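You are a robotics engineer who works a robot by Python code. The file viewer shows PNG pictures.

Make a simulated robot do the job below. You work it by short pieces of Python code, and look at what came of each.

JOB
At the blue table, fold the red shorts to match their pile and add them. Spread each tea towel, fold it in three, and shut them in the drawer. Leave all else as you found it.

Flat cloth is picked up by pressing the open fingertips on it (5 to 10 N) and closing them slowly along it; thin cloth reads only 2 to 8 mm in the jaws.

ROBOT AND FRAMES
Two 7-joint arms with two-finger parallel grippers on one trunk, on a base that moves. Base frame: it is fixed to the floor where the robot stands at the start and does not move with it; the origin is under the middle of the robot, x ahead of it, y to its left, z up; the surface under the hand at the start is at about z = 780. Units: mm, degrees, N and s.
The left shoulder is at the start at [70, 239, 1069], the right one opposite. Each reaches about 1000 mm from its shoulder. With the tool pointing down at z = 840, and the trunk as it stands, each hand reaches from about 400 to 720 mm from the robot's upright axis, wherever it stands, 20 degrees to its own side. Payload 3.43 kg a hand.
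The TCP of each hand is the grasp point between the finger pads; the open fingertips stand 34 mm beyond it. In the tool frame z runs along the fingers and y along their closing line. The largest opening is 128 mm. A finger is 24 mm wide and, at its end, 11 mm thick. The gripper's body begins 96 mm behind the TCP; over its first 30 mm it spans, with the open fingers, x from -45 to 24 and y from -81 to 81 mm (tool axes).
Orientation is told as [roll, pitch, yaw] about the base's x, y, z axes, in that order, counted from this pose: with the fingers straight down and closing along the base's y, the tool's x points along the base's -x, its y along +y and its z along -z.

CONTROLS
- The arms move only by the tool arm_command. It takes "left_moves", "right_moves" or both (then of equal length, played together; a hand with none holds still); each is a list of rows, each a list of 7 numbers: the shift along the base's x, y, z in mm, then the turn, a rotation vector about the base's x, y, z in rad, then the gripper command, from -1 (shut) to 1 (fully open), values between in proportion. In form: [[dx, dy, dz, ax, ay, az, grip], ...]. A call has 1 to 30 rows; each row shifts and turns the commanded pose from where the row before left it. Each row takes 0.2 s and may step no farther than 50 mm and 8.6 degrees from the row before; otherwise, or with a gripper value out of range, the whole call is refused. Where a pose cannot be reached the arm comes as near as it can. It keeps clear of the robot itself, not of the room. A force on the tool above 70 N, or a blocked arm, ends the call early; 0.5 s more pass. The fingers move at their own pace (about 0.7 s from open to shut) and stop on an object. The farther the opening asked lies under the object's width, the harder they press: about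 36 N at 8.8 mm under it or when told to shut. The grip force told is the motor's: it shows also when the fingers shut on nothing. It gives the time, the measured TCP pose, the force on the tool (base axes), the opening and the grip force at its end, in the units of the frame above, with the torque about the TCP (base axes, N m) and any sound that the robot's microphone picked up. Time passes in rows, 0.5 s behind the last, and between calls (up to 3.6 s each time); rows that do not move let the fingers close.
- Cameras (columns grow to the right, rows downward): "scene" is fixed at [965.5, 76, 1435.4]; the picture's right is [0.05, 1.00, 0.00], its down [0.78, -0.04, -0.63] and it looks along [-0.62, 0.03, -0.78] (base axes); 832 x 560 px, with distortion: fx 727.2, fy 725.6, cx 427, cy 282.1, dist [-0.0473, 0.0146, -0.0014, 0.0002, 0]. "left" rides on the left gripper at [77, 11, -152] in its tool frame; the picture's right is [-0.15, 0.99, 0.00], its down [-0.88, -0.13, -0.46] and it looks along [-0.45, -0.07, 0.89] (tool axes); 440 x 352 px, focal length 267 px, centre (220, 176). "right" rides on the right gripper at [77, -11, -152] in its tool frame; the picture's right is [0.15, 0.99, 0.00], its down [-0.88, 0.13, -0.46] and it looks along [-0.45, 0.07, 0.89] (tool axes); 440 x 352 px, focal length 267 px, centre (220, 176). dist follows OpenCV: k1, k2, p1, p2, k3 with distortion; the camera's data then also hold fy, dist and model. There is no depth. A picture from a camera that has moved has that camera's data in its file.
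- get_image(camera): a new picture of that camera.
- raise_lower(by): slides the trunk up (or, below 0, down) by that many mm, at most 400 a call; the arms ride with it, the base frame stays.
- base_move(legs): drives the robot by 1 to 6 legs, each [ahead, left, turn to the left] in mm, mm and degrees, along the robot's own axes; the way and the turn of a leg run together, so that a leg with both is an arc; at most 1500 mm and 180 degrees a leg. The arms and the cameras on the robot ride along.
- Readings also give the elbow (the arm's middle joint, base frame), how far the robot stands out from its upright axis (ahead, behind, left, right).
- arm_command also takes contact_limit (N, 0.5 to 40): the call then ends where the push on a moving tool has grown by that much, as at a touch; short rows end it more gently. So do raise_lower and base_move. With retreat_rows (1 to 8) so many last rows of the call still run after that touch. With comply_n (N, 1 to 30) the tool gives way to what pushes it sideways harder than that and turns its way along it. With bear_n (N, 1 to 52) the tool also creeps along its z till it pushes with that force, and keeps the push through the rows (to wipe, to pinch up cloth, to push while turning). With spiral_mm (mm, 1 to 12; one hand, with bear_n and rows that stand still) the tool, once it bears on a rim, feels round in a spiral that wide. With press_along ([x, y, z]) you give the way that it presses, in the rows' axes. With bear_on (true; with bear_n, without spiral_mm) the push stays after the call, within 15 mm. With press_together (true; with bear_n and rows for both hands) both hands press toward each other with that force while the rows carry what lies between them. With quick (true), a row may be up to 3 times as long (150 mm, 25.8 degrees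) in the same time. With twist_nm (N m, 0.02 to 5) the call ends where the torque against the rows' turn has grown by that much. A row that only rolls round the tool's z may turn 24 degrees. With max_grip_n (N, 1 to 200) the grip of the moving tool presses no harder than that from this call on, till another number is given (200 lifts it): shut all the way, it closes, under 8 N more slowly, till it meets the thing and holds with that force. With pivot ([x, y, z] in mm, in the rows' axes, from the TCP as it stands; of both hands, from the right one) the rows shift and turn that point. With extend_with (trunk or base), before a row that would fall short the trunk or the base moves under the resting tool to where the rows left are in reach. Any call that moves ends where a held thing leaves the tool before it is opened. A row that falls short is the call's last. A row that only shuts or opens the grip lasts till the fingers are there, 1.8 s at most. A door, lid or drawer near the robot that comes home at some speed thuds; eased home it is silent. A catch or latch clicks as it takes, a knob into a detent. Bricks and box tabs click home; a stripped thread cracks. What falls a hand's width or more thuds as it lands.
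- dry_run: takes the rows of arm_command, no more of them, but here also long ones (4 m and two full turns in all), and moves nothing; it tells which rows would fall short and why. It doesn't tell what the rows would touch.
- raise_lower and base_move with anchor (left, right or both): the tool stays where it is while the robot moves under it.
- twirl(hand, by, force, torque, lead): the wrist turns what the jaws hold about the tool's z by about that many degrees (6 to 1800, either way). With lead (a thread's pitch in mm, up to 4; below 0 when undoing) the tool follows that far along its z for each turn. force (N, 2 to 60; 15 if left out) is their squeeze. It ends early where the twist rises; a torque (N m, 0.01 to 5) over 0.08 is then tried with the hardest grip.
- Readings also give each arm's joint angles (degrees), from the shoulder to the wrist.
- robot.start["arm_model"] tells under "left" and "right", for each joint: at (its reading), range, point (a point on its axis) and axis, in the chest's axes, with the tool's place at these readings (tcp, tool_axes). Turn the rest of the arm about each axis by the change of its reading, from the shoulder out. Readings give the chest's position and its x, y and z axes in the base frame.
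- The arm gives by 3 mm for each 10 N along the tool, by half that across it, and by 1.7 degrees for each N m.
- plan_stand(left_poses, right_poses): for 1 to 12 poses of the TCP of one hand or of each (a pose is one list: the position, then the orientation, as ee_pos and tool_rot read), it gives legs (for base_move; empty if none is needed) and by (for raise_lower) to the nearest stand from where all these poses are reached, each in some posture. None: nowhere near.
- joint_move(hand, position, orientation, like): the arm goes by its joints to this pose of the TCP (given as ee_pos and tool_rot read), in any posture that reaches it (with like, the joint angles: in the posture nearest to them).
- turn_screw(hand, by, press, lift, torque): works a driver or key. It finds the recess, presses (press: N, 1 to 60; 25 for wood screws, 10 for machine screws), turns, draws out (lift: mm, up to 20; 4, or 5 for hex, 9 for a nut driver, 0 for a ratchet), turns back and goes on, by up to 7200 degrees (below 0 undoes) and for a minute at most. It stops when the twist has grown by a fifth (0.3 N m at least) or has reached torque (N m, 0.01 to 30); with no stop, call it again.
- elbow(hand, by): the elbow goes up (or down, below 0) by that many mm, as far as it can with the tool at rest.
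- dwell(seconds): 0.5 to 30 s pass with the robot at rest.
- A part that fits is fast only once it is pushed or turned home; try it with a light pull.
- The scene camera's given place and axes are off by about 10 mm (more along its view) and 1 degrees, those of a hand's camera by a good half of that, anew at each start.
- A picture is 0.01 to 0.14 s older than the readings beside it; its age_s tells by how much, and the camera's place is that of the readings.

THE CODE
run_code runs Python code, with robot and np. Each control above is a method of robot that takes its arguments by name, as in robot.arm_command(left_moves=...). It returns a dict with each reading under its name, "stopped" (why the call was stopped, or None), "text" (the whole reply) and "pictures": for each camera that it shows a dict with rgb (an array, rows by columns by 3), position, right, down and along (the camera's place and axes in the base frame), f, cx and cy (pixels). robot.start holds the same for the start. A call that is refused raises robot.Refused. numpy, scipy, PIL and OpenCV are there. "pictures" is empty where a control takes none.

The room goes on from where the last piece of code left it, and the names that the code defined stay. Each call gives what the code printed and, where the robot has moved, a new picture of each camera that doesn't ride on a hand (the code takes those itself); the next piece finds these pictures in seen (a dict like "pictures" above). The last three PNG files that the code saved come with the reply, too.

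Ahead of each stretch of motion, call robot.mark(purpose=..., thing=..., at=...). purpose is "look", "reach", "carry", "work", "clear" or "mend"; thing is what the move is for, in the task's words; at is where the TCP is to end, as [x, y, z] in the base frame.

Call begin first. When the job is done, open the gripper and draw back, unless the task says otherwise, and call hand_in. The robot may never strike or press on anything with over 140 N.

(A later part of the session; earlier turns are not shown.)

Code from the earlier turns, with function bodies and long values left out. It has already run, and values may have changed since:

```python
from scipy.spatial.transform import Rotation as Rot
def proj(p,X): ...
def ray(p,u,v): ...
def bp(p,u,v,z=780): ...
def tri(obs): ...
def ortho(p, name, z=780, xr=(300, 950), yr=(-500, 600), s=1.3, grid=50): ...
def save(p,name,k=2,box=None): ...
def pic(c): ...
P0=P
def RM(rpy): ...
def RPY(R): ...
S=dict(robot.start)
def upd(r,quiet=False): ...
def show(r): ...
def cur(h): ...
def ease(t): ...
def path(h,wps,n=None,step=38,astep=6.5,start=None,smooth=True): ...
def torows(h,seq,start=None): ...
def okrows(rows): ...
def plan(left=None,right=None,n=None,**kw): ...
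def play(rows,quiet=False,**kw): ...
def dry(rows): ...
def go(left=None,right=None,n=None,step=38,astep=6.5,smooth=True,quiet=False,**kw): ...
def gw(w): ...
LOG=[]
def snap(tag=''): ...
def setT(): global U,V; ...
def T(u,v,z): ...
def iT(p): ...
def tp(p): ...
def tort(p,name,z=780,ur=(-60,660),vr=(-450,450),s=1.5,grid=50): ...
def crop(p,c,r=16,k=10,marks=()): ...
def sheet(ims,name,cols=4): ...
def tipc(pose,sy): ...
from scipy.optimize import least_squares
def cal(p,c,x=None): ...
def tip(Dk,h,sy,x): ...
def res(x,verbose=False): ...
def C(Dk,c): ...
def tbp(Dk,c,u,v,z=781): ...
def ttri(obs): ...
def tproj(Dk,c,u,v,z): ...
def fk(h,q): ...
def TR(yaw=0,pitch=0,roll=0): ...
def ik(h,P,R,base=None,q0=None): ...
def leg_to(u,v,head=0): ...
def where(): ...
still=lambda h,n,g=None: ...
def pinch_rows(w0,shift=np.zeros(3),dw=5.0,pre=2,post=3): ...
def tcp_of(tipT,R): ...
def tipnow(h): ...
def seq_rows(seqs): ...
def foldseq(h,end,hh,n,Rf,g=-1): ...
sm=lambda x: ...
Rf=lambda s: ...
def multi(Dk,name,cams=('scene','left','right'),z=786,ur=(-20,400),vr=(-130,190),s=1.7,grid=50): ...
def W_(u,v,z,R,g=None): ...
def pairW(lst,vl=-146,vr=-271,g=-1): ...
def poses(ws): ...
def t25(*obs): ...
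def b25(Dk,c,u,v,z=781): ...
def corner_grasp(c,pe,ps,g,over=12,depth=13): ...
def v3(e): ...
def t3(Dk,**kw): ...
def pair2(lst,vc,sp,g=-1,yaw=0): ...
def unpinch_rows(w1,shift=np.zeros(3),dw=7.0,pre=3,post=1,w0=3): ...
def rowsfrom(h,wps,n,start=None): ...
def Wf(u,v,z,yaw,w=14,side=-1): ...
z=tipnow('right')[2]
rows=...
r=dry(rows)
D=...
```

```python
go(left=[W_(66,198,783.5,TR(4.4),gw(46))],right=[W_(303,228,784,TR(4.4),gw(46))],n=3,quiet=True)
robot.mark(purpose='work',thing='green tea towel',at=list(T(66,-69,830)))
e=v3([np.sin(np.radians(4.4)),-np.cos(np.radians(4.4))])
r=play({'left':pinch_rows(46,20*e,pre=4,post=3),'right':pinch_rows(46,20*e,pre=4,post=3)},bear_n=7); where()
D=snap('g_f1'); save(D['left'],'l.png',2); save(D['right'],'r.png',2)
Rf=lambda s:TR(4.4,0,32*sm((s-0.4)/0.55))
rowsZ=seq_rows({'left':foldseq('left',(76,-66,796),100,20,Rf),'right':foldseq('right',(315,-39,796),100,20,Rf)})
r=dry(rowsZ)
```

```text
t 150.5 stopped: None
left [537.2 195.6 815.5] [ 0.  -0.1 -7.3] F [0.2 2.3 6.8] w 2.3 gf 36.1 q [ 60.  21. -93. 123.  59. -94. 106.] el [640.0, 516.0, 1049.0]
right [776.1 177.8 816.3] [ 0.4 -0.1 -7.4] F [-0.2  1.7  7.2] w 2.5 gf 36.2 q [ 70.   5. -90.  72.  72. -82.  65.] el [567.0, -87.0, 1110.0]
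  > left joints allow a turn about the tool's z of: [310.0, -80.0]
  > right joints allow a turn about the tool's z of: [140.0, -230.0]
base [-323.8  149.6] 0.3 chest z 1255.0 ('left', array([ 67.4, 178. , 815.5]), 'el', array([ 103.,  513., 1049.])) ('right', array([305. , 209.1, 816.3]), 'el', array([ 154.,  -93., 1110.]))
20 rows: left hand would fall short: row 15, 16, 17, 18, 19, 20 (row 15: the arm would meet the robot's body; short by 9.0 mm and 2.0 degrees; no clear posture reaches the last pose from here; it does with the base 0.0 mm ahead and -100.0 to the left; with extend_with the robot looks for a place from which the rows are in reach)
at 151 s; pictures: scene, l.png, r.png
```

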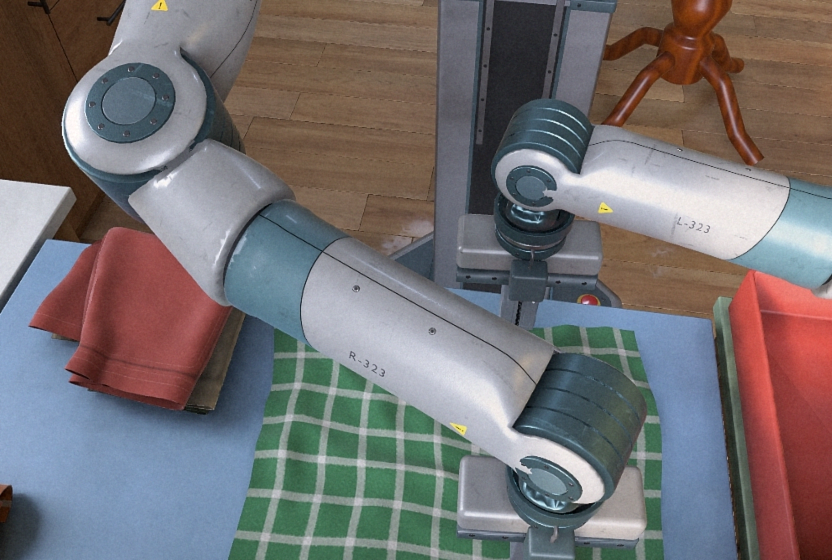

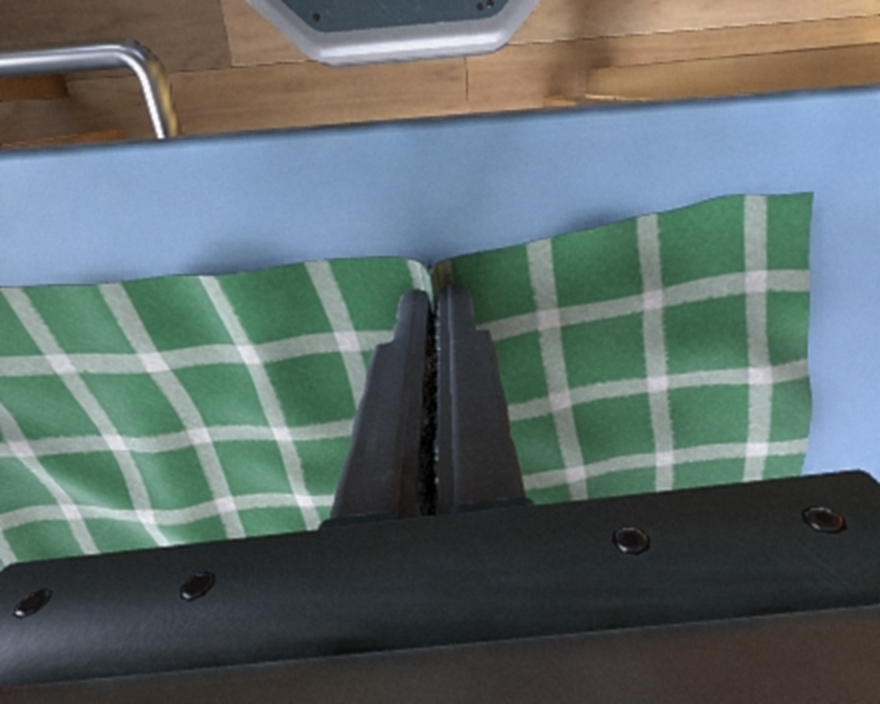

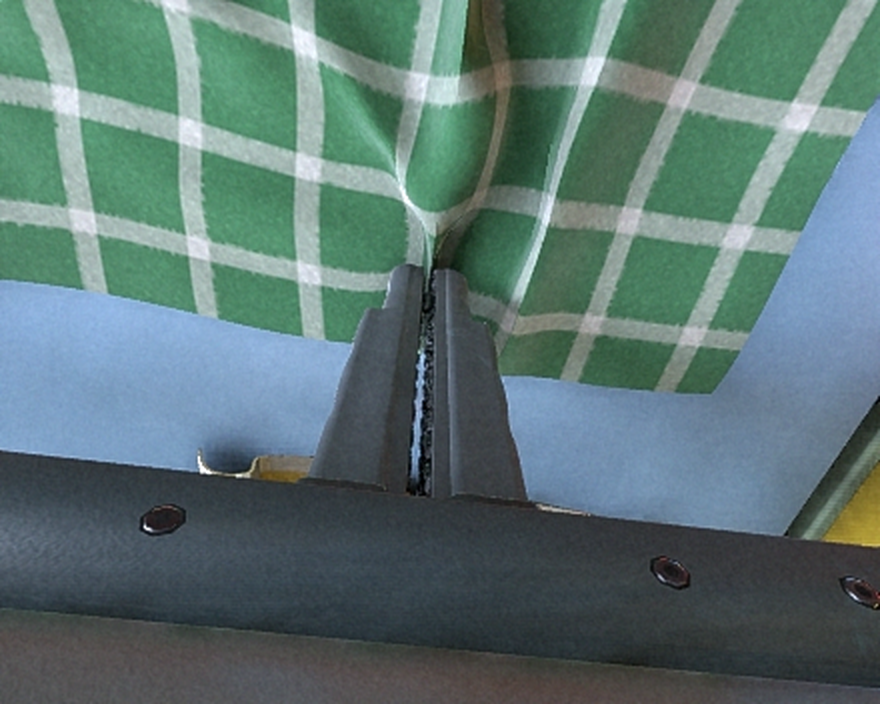

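```python
upd(robot.base_move(legs=[leg_to(-324,20,0)],anchor='both')); where()
rowsZ=seq_rows({'left':foldseq('left',(76,-66,797),100,20,Rf),'right':foldseq('right',(315,-39,797),100,20,Rf)})
r=dry(rowsZ)
if 'every row' in r['text']:
    play(rowsZ); where()
    D=snap('g_f2'); save(D['left'],'l.png',2); save(D['right'],'r.png',2); multi(D,'a.png',z=785,ur=(0,370),vr=(-130,160),s=1.8)
```

```text
t 153.9 stopped: None
left [536.6 195.  815.7] [-0.2 -0.2 -7.6] F [ 0.2 -1.7  6.9] w 2.3 gf 35.8 q [ 60.  41. -94. 132.  58. -88.  96.] el [586.0, 528.0, 1083.0]
right [775.9 177.6 816.2] [ 0.1 -0.1 -7.2] F [-0.7 -1.9 10.3] w 2.5 gf 36.2 q [ 70. -15. -90.  47.  72. -81.  60.] el [545.0, -66.0, 1118.0]
base [-321.    20.2] -0.2 chest z 1254.8 ('left', array([ 66.9, 177.3, 815.7]), 'el', array([  48.,  513., 1083.])) ('right', array([304.8, 208.8, 816.2]), 'el', array([ 128.,  -77., 1118.]))
20 rows: every row is in reach
t 158.8 stopped: None
left [492.5 -64.3 825.7] [31.8 -2.3 -8. ] F [ 2.  -0.4 -0.4] w 2.3 gf 35.8 q [  76.  -17. -113.   85.   86. -101.  111.] el [586.0, 109.0, 1146.0]
right [731.8 -86.9 825.4] [32.1 -2.4 -8. ] F [-0.3  0.6 -0.5] w 2.5 gf 35.9 q [ 57.  32. -72.  86.  85. -63.  40.] el [421.0, -393.0, 1059.0]
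  > left joints allow a turn about the tool's z of: [280.0, -60.0]
  > right joints allow a turn about the tool's z of: [130.0, -210.0]
base [-321.    20.3] -0.2 chest z 1255.6 ('left', array([ 76.3, -85.5, 825.7]), 'el', array([ 133.,  103., 1146.])) ('right', array([315.3, -59.1, 825.4]), 'el', array([  73., -422., 1059.]))
at 159 s; pictures: scene, l.png, r.png, a.png
```

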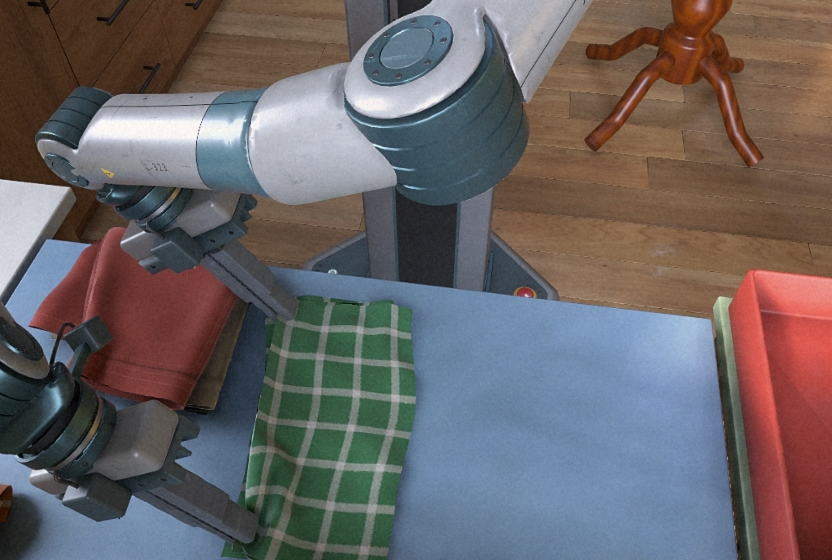

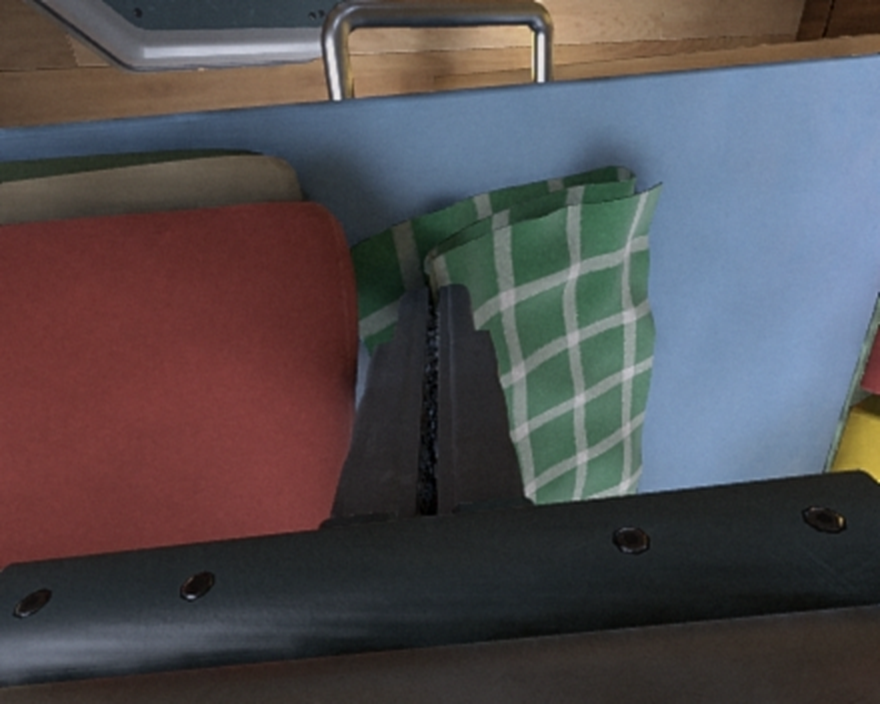

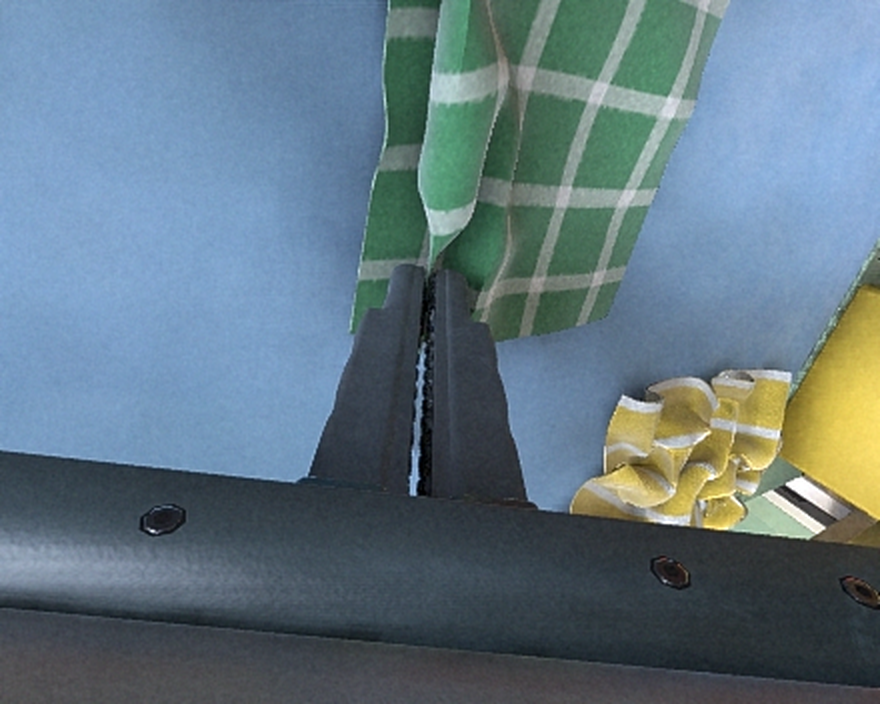

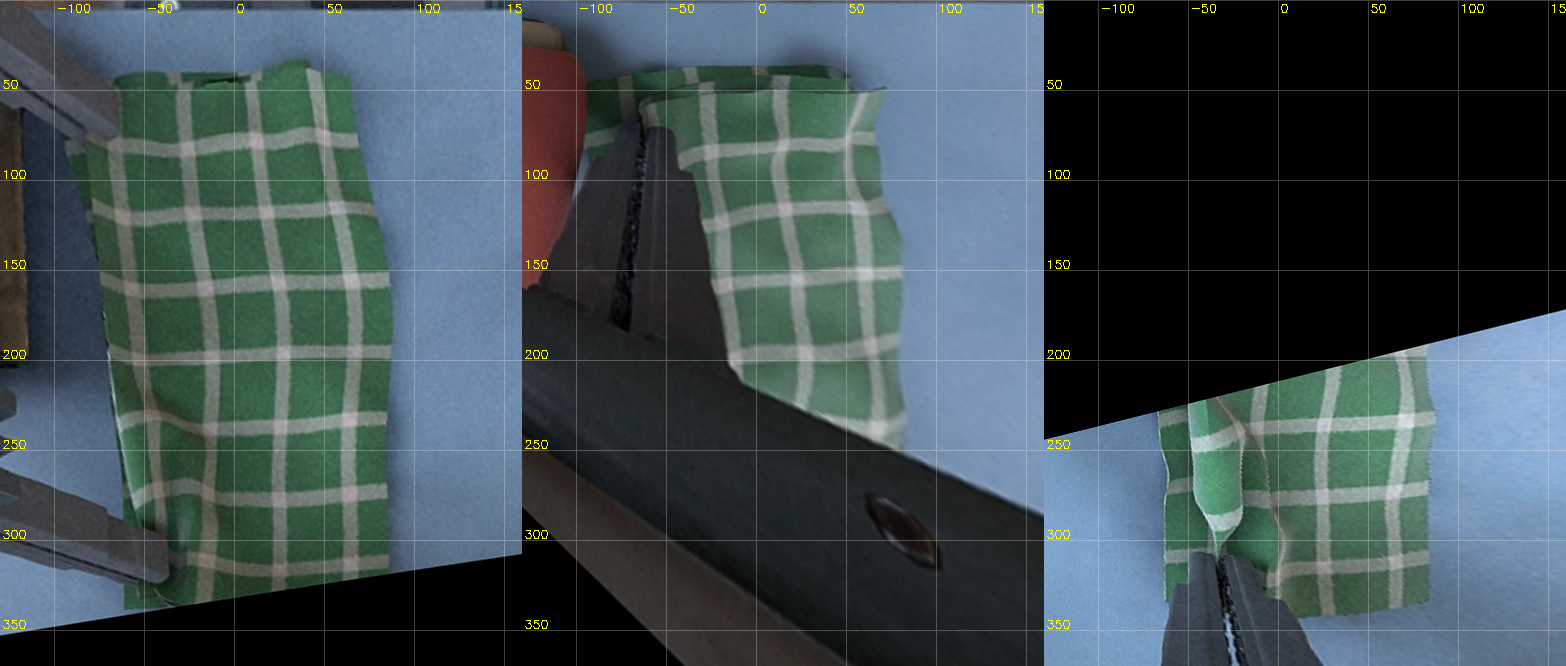

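```python
robot.mark(purpose='clear',thing='green tea towel',at=list(T(76,-85,880)))
R1=TR(4.4,0,32);R2=TR(4.4,0,24)
go(left=[W_(76,-73,795,R1,-1),W_(76,-76,799,R1,gw(22))],right=[W_(315,-46,795,R1,-1),W_(315,-49,799,R1,gw(22))],n=4,quiet=True)
go(left=[W_(76,-86,812,R1,gw(24)),W_(76,-75,865,TR(4.4,0,10),gw(26))],right=[W_(315,-63,810,R1,gw(24)),W_(312,-65,865,TR(4.4,0,10),gw(26))],n=6); where()
D=snap('g_f3'); save(D['left'],'l.png',2); multi(D,'a.png',z=788,ur=(0,370),vr=(-130,160),s=1.8)
L={d.get('tag','P0'):d for d in LOG}
print('handle R corner',t25(('g_open','right',474,76),('fold1','left',334,148),('rel1','left',447,124)))
print('handle L corner',t25(('g_open','right',797,114),('fold1','left',618,103),('rel1','left',722,80)))
print('handle foot R',t25(('fold1','left',342,251),('rel1','left',449,219),('laid2','left',357,105)))
print('drawer corners',t25(('lay2','right',1018,369),('laid2','right',741,219),('laid','right',941,324)))
```

```text
t 162.5 stopped: None
left [492.8 -59.2 899. ] [10.4 -1.  -7.5] F [ 0.7 -0.1 -0.2] w 25.5 gf 0.1 q [  82.   -4. -102.  107.   82.  -92.  117.] el [639.0, 194.0, 1188.0]
right [726.7 -97.9 898.4] [10.2 -0.6 -7.6] F [0.5 0.6 0.3] w 24.7 gf 0.0 q [ 71.  28. -80.  92.  78. -82.  58.] el [475.0, -376.0, 1135.0]
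  > left joints allow a turn about the tool's z of: [280.0, -60.0]
  > right joints allow a turn about the tool's z of: [120.0, -230.0]
base [-321.    20.3] -0.2 chest z 1254.3 ('left', array([ 75.6, -80.5, 899. ]), 'el', array([ 167.,  197., 1188.])) ('right', array([312.5, -70.9, 898.4]), 'el', array([ 122., -394., 1135.]))
handle R corner (array([-30. , -53.9, 726.9]), [array([ 1.1, -2.8]), array([0.6, 0.7]), array([-0.8,  1.9])])
handle L corner (array([-30.7,  46.7, 732.6]), [array([-0.8,  1.8]), array([ 0.3, -1.7]), array([-0.3,  0. ])])
handle foot R (array([  2.8, -59.4, 711.5]), [array([ 0.3, -0.4]), array([0.1, 0.5]), array([-0.1,  0.4])])
drawer corners (array([   3. , -285.8,  680. ]), [array([0.1, 0.2]), array([-0. , -0.3]), array([-0.2,  0.3])])
at 162 s; pictures: scene, l.png, a.png
```

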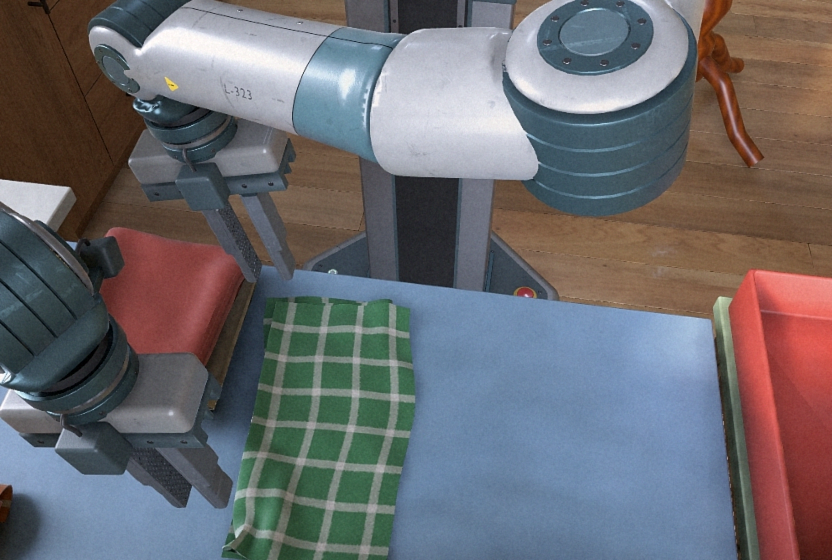

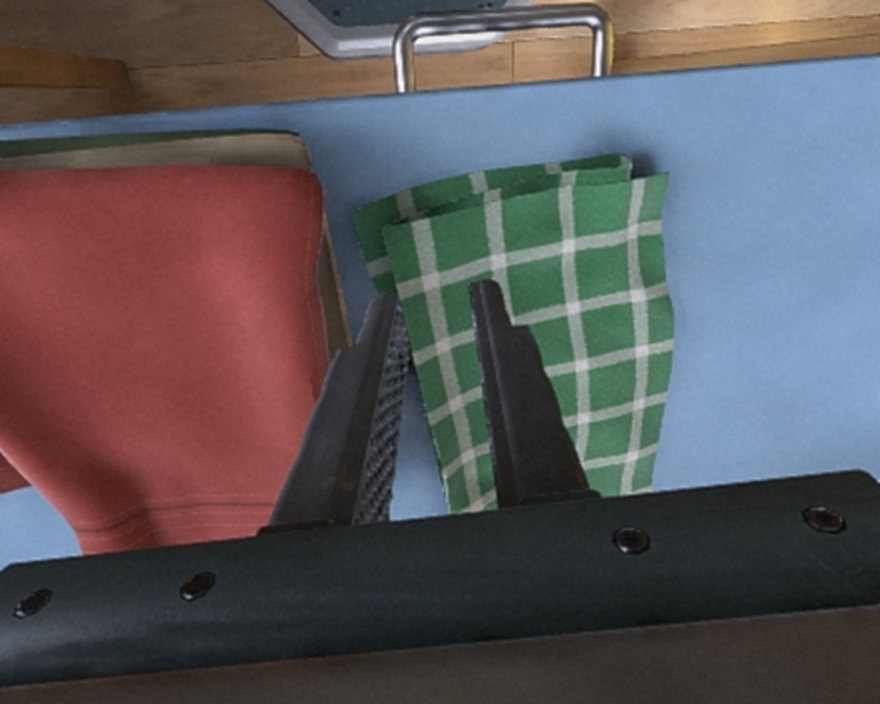

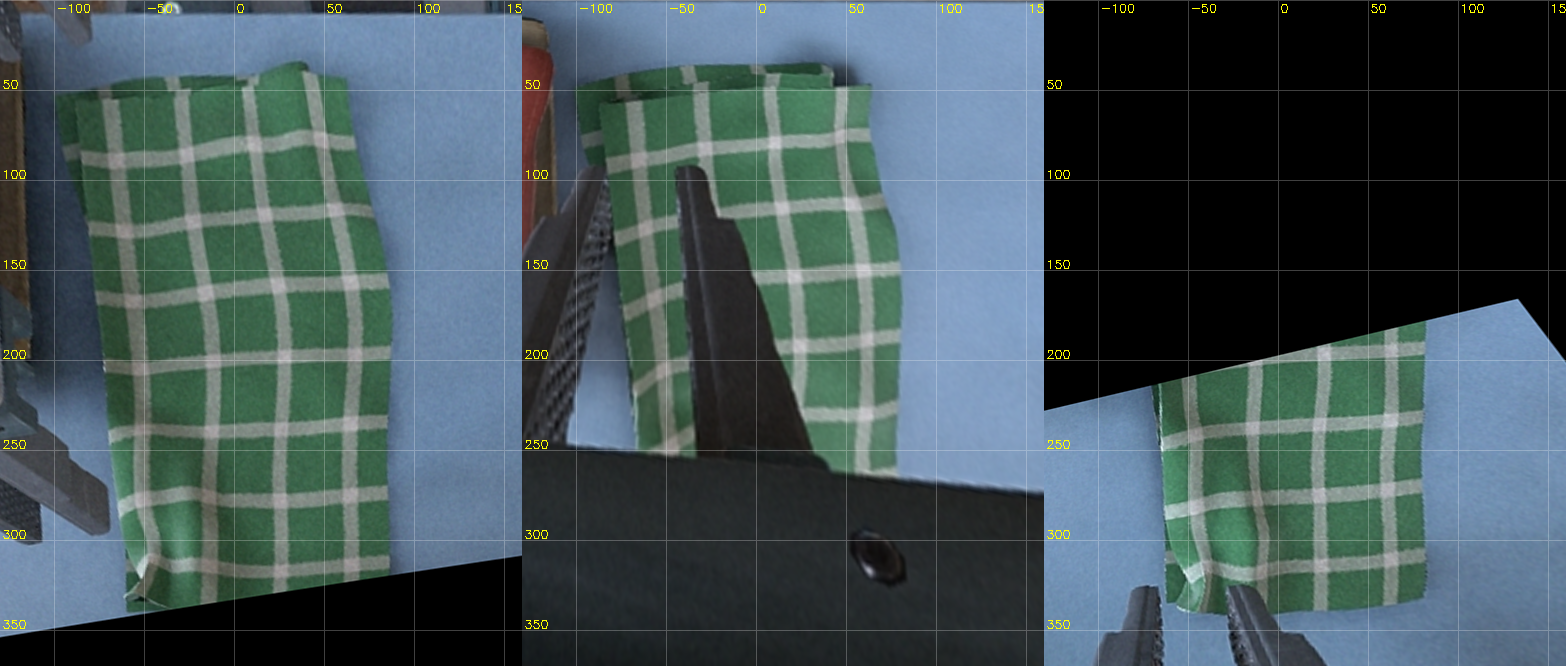

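```python
for t,c,u,v in[('g_open','right',640,86),('g_open','right',460,130),('g_open','right',797,180),('fold1','left',475,116),('fold1','left',328,205),('fold1','left',627,150),('rel1','left',585,95),('laid2','left',267,30),('laid2','left',330,106),('g_f3','left',625,22)]:
    print(t,[b25(L[t],c,u,v,z) for z in(710,716,722)])
print([tbp(P0,'right',310,86,z) for z in(710,716,722)])
print('table underside',t25(('lay2','right',858,377),('laid','right',789,329),('laid2','right',697,242)))
```

```text
g_open [array([-3.34e+01, -7.00e-01,  7.10e+02]), array([-33.1,  -1.4, 716. ]), array([-32.9,  -2. , 722. ])]
g_open [array([-11.2, -59.6, 710. ]), array([-11.5, -58.9, 716. ]), array([-11.8, -58.2, 722. ])]
g_open [array([-12.3,  60.9, 710. ]), array([-12.6,  58.8, 716. ]), array([-12.8,  56.7, 722. ])]
fold1 [array([-3.3e+01, -6.0e-01,  7.1e+02]), array([-33. ,  -2.4, 716. ]), array([-32.9,  -4.1, 722. ])]
fold1 [array([-12.9, -60. , 710. ]), array([-13.3, -60.4, 716. ]), array([-13.7, -60.8, 722. ])]
fold1 [array([-11.7,  59.8, 710. ]), array([-12.2,  56.7, 716. ]), array([-12.6,  53.6, 722. ])]
rel1 [array([-33.3,   1.2, 710. ]), array([-33.3,  -0. , 716. ]), array([-33.2,  -1.2, 722. ])]
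laid2 [array([-32.4, -30.9, 710. ]), array([-33.5, -31.3, 716. ]), array([-34.6, -31.7, 722. ])]
laid2 [array([ -9.2, -59.7, 710. ]), array([-10.7, -59.6, 716. ]), array([-12.2, -59.5, 722. ])]
g_f3 [array([-33.6,  -2.3, 710. ]), array([-33.1,  -4. , 716. ]), array([-32.5,  -5.7, 722. ])]
[array([-35.1, -11.1, 710. ]), array([-35.2, -13.2, 716. ]), array([-35.4, -15.3, 722. ])]
table underside (array([   0.9, -286.6,  757.8]), [array([0.6, 0.6]), array([-0.3, -1. ]), array([-0.1,  0.4])])
at 162 s; pictures: none, as the robot has not moved
```

```python
RH=TR(-90,20); bar=np.array([-33.3,12,715.]); az=np.array([np.sin(np.radians(20)),0,-np.cos(np.radians(20))])
tipH=bar+az*16
pre=tipH-az*45
rows=plan(left=[W_(10,-25,870,TR(-45,10),gw(26)),W_(*(tipH-az*115),TR(-85,18),gw(26)),W_(*pre,RH,gw(26))],right=[W_(230,-170,930,TR(30,0),gw(55))],astep=7)
r=dry(rows); 
r2=dry(plan(left=[W_(10,-25,870,TR(-45,10),gw(26)),W_(*(tipH-az*115),TR(-85,18),gw(26)),W_(*tipH,RH,gw(26))],astep=7))
```

```text
16 rows: left hand would fall short: row 13, 14 (row 13: the arm would meet the robot's body; short by 18.0 mm and 7.0 degrees; another posture of the arm reaches the last pose; with extend_with the robot looks for a place from which the rows are in reach)
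17 rows: left hand would fall short: row 13 (row 13: the arm would meet the robot's body; short by 18.0 mm and 7.0 degrees; another posture of the arm reaches the last pose; with extend_with the robot looks for a place from which the rows are in reach)
at 162 s; pictures: scene
```

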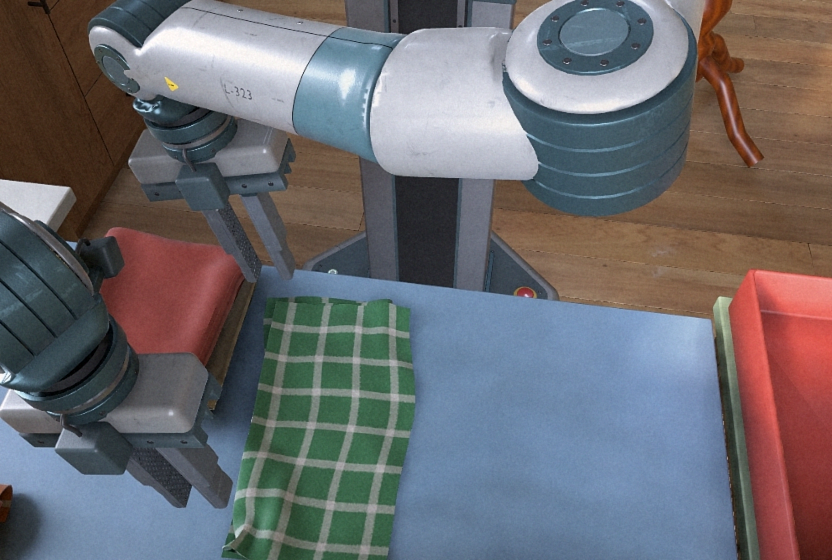

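```python
robot.mark(purpose='reach',thing='drawer',at=list(tcp_of(tipH,RH)))
upd(robot.base_move(legs=[leg_to(-460,20,0)]),quiet=True); where()
rows=plan(left=[W_(*(tipH-az*115),TR(-75,18),gw(26)),W_(*(tipH-az*80),RH,gw(26)),W_(*pre,RH,gw(26))],right=[W_(200,-150,930,TR(60,0),gw(55))],astep=7)
r=dry(rows)
if 'every row' in r['text']:
    play(rows); where(); D=snap('h0'); save(D['left'],'l.png',2.5)
```

```text
base [-459.8   16.3] 0.2 chest z 1254.2 ('left', array([-61.8, -80.1, 898. ]), 'el', array([  30.,  197., 1188.])) ('right', array([174.7, -71. , 897.8]), 'el', array([ -15., -394., 1135.]))
15 rows: every row is in reach
t 168.1 stopped: None
left [383.2  58.  775. ] [  19.8    0.  -101.7] F [ 0.9  0.  -0.9] w 25.5 gf 0.1 q [  82.    2. -130.  122.   43.  -76.   47.] el [516.0, 273.0, 1171.0]
right [ 600.  -152.7  964.6] [ 0.1 -0.1 48.5] F [0.5 0.  0.4] w 53.7 gf 0.1 q [ 81.  32. -83.  90.  82. -92.  -2.] el [339.0, -371.0, 1196.0]
  > left joints allow a turn about the tool's z of: [240.0, -230.0]
  > right joints allow a turn about the tool's z of: [180.0, -170.0]
base [-459.7   16.3] 0.2 chest z 1253.6 ('left', array([-55.5,  12.1, 775. ]), 'el', array([  31.,  250., 1171.])) ('right', array([ 199.5, -150.3,  964.6]), 'el', array([ -12., -417., 1196.]))
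at 168 s; pictures: scene, l.png
```

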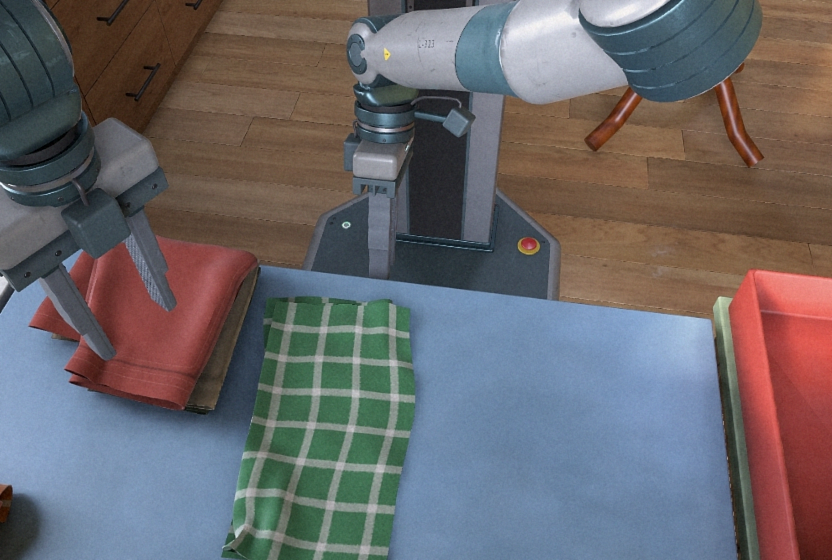

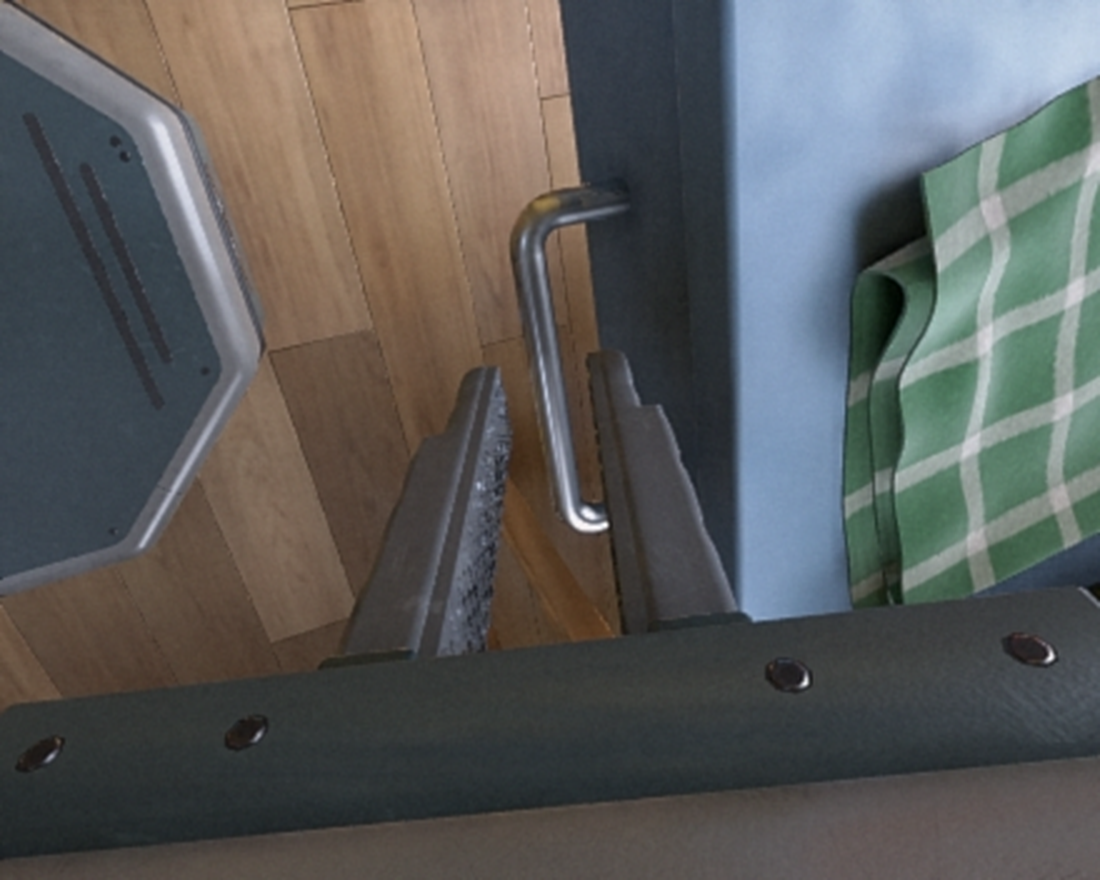

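```python
print([b25(D,'left',541,350,z) for z in(710,716,722)])
r=go(left=[W_(*tipH,RH,gw(26))],n=4,contact_limit=6,quiet=True); print(r['stopped'])
r=play({'left':still('left',3,-1)},max_grip_n=15)
robot.mark(purpose='work',thing='drawer',at=list(tcp_of(tipH+[-300,0,0],RH)))
t=tipnow('left'); rows=plan(left=[W_(t[0]-120,t[1],t[2],cur('left')[1],-1)],n=10); r=dry(rows)
if 'every row' in r['text'] and 5<S['left_gripper_width']<14:
    play(rows,comply_n=8,contact_limit=25); where()
    D=snap('h1'); save(D['left'],'l.png',2.5)
```

```text
[array([-33.9,  15.1, 710. ]), array([-35.6,  17.2, 716. ]), array([-37.3,  19.3, 722. ])]
None
t 172.2 stopped: None
left [398.   55.1 731. ] [  19.8    0.  -101.4] F [-3.2  1.4 -0.7] w 12.0 gf 14.3 q [  75.    5. -128.  116.   39.  -76.   40.] el [507.0, 297.0, 1120.0]
right [ 600.  -152.3  964.5] [ 0.  -0.1 48.5] F [0.5 0.  0.4] w 53.7 gf 0.0 q [ 81.  32. -83.  90.  82. -92.  -2.] el [339.0, -371.0, 1196.0]
  > left joints allow a turn about the tool's z of: [230.0, -230.0]
10 rows: every row is in reach
t 177.5 stopped: None
left [283.4  78.8 731. ] [ 2.040e+01 -1.000e-01 -1.014e+02] F [ 3.8 -1.7 -1. ] w 12.0 gf 14.8 q [  65.    0. -131.  126.   32.  -92.   52.] el [472.0, 269.0, 1055.0]
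right [ 600.  -152.6  964.4] [ 0.1 -0.1 48.5] F [0.2 0.3 0.4] w 53.7 gf 0.0 q [ 81.  32. -83.  90.  82. -92.  -2.] el [339.0, -371.0, 1196.0]
  > left joints allow a turn about the tool's z of: [240.0, -230.0]
base [-459.7   16.3] 0.2 chest z 1253.7 ('left', array([-157.4,   12.2,  731. ]), 'el', array([ -11.,  237., 1055.])) ('right', array([ 199.5, -150.2,  964.4]), 'el', array([ -12., -417., 1196.]))
at 178 s; pictures: scene, l.png
```

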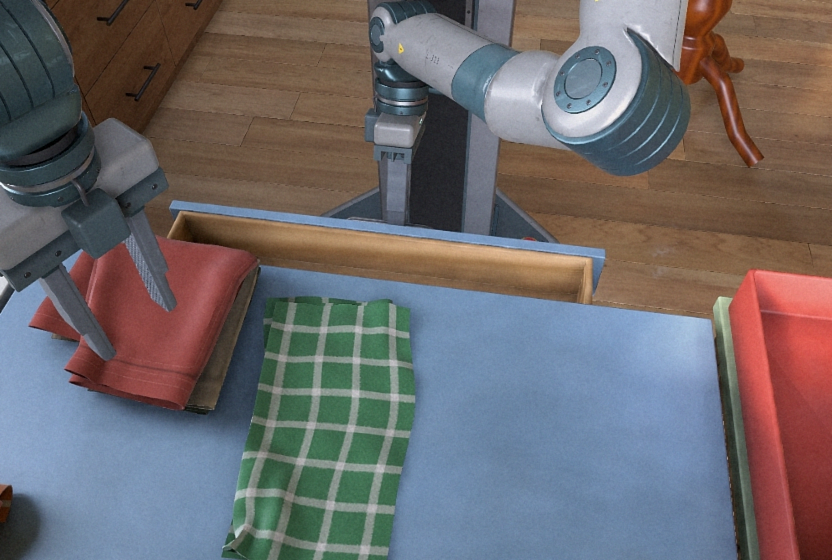

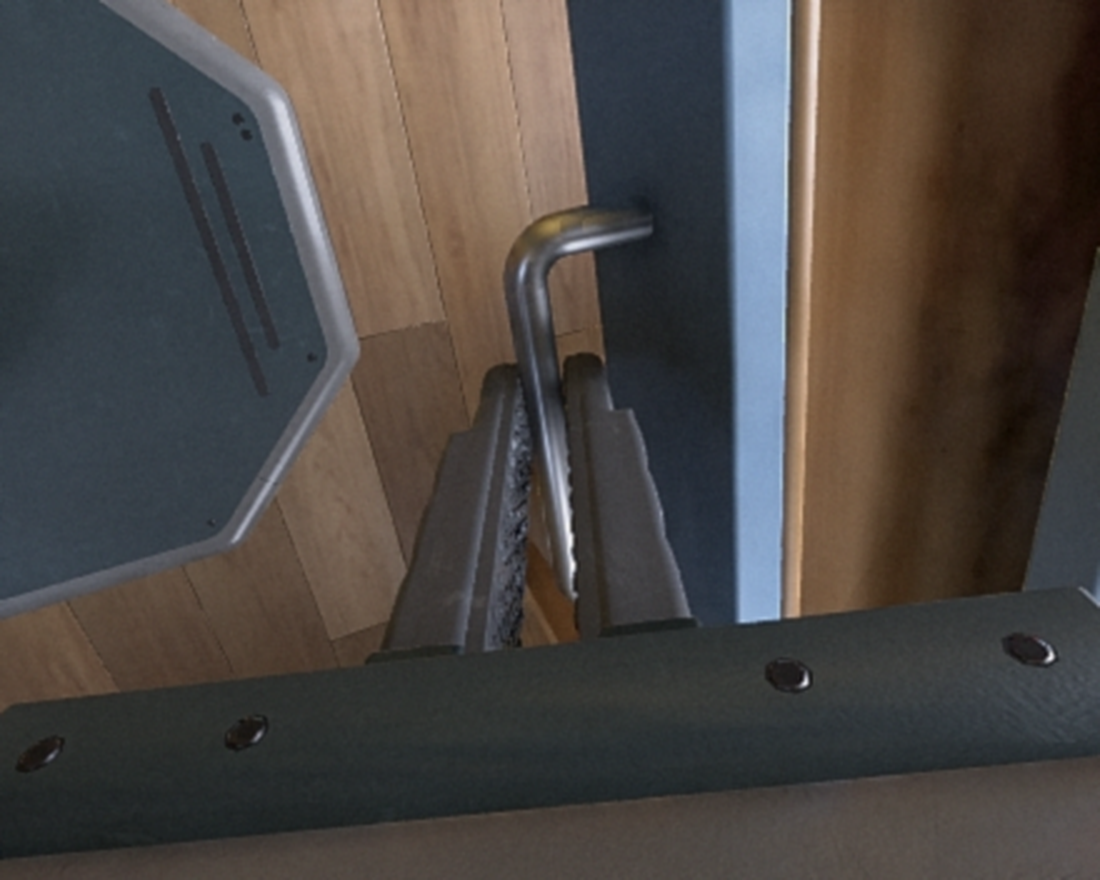

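```python
upd(robot.base_move(legs=[[-225,-1,0]],contact_limit=12)); where()
D=snap('h2'); save(D['left'],'l.png',2); save(D['right'],'r.png',2)
```

```text
t 182.9 stopped: stopped in leg 1: the force on the tool changed by as much as was asked; the commanded pose now lies on the row's line, as far along as the tool got
left [ 93.8 117.8 730.9] [  20.9    0.  -101.2] F [ 1.6  0.1 -1.2] w 12.0 gf 14.7 q [  65.    0. -131.  126.   32.  -93.   52.] el [280.0, 307.0, 1055.0]
right [ 407.8 -114.1  964.3] [ 0.1 -0.1 48.4] F [0.6 0.1 0.4] w 53.7 gf 0.1 q [ 81.  32. -83.  90.  82. -92.  -2.] el [146.0, -333.0, 1196.0]
  > stopped in leg 1: the force on the tool changed by as much as was asked; the commanded pose now lies on the row's line, as far along as the tool got
base [-653.    17.7] 0.1 chest z 1253.7 ('left', array([-351. ,   11.9,  730.9]), 'el', array([-207.,  235., 1055.])) ('right', array([   3.5, -151.5,  964.3]), 'el', array([-208., -419., 1196.]))
at 183 s; pictures: scene, l.png, r.png
```

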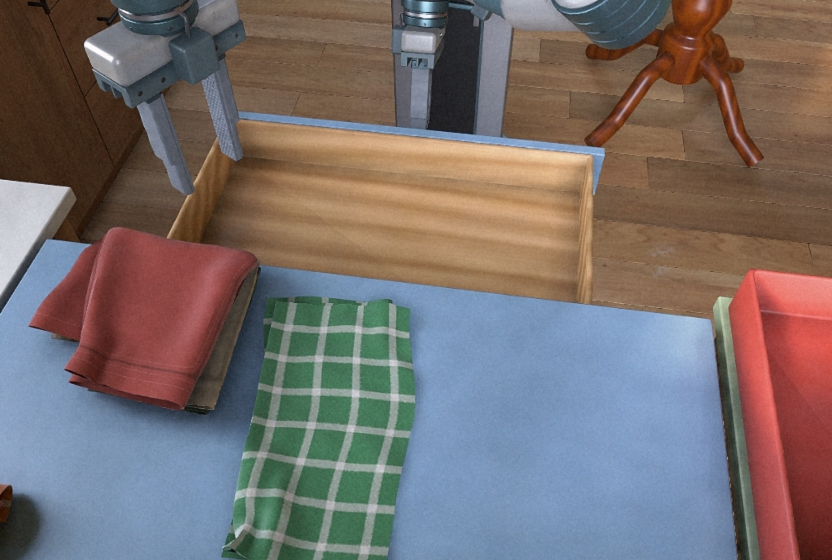

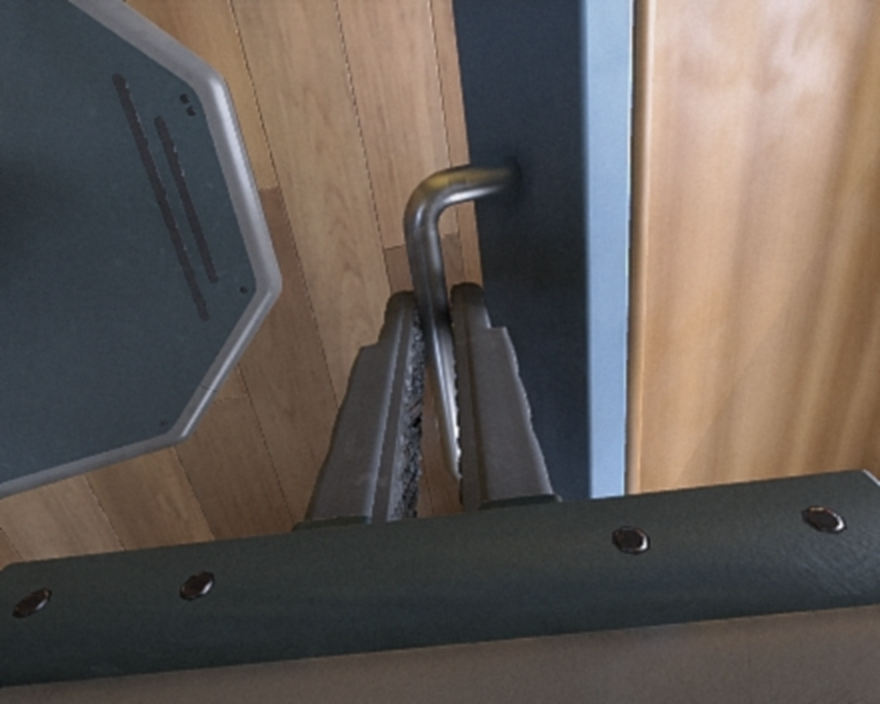

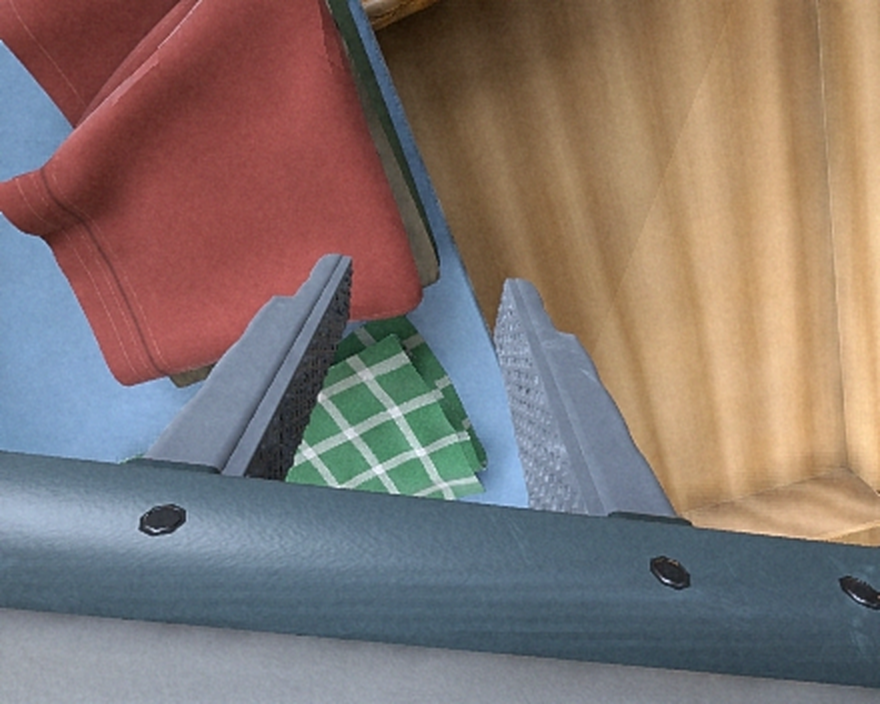

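```python
print('inner corner',ttri([(D,'scene',583,190),(D,'right',424,233)]))
for uv in[(583,190),(238,158)]: print([tbp(D,'scene',*uv,z) for z in(686,690,694)])
print('rim',[tbp(D,'scene',*uv,750) for uv in[(586,157),(243,124),(579,295),(186,235)]])
# column foot corner in robot axes from several stands
obs=[((-0.6,-4.2,0.2),(417,243)),((114.6,209.8,-11.6),(529,291)),(tuple(T(-459.8,16.3,0)[:2])+(-11.5,),(493,246))]
sc=C(D,'scene')
def f(X): return np.concatenate([proj(sc,Rot.from_euler('z',b[2],degrees=True).apply(X)+[b[0],b[1],0])-uv for b,uv in obs])
s=least_squares(f,[-100,120,230]); print('column foot',np.round(s.x),np.round(s.fun,1))
save(L['overpile']['scene'],'a.png',3,(330,0,620,310))
```

```text
inner corner (array([-286.3,  267.3,  680.8]), [array([-0.3,  0.6]), array([0.5, 0.2])])
[array([-282.2,  266.9,  686. ]), array([-278. ,  266.3,  690. ]), array([-273.8,  265.6,  694. ])]
[array([-272.2, -258.1,  686. ]), array([-268. , -255.9,  690. ]), array([-263.9, -253.8,  694. ])]
rim [array([-282.2,  260.2,  750. ]), array([-278. , -239.2,  750. ]), array([-33.8, 254.8, 750. ]), array([ -55.3, -245.2,  750. ])]
column foot [-92. 125. 231.] [ 0.3  0.7  0.8 -0.8 -1.   0.2]
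at 183 s; pictures: a.png
```

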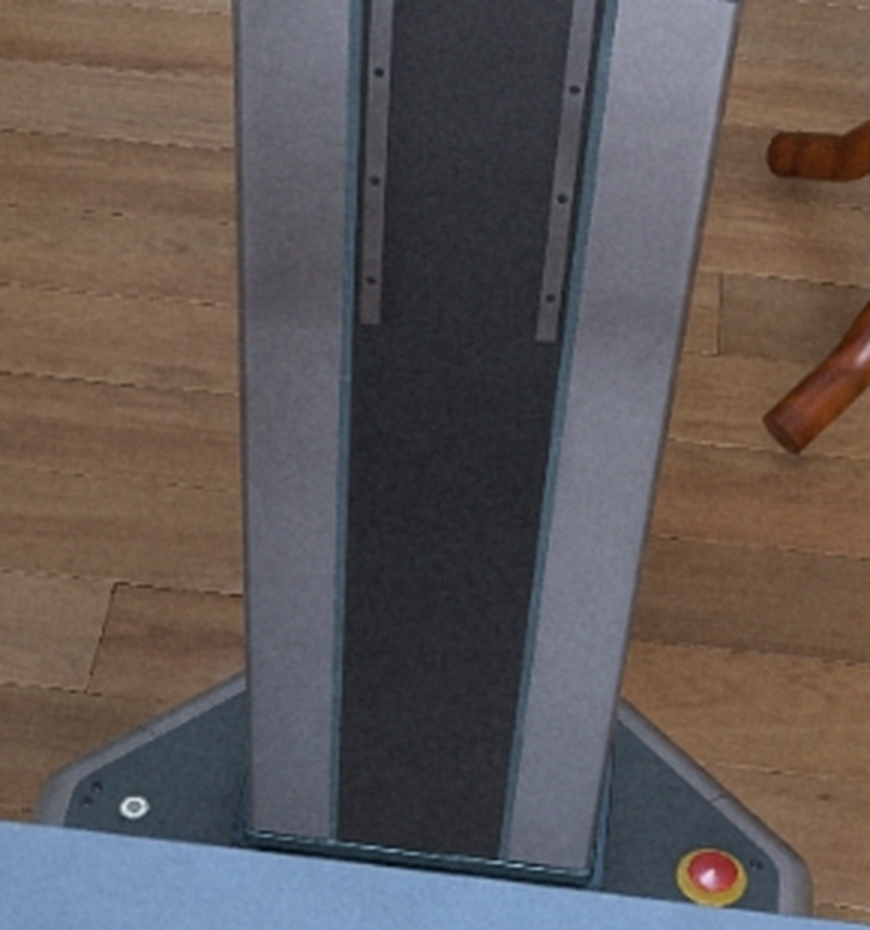

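```python
robot.mark(purpose='clear',thing='drawer',at=list(T(-340,12,830)))
t=tipnow('left')
play({'left':still('left',2,gw(26))},max_grip_n=200,quiet=True)
rows=plan(left=[W_(*(t-az*45),RH,gw(26)),W_(*(t-az*85+[10,0,10]),TR(-80,14),gw(30)),W_(-290,5,845,TR(-40,5),gw(45)),W_(-185,-18,865,TR(5,0),gw(56))],right=[W_(40,3,865,TR(5,0),gw(56))],astep=7)
r=dry(rows)
if 'every row' in r['text']:
    robot.mark(purpose='reach',thing='green tea towel',at=list(T(72,-19,820)))
    play(rows,quiet=True); where()
    upd(robot.base_move(legs=[leg_to(-400,17,0)]),quiet=True); where()
    D=snap('g_t0'); multi(D,'a.png',z=788,ur=(0,370),vr=(-130,160),s=1.8)
```

```text
16 rows: every row is in reach
base [-653.    17.7] 0.1 chest z 1253.8 ('left', array([-184. ,  -18.5,  899. ]), 'el', array([-189.,  317., 1104.])) ('right', array([ 39.6,   3.8, 898.7]), 'el', array([-171., -264., 1151.]))
base [-404.3   15. ] -0.5 chest z 1253.8 ('left', array([ 68.5, -21. , 898.1]), 'el', array([  64.,  316., 1103.])) ('right', array([2.926e+02, 5.000e-01, 8.983e+02]), 'el', array([  81., -267., 1151.]))
at 191 s; pictures: scene, a.png
```

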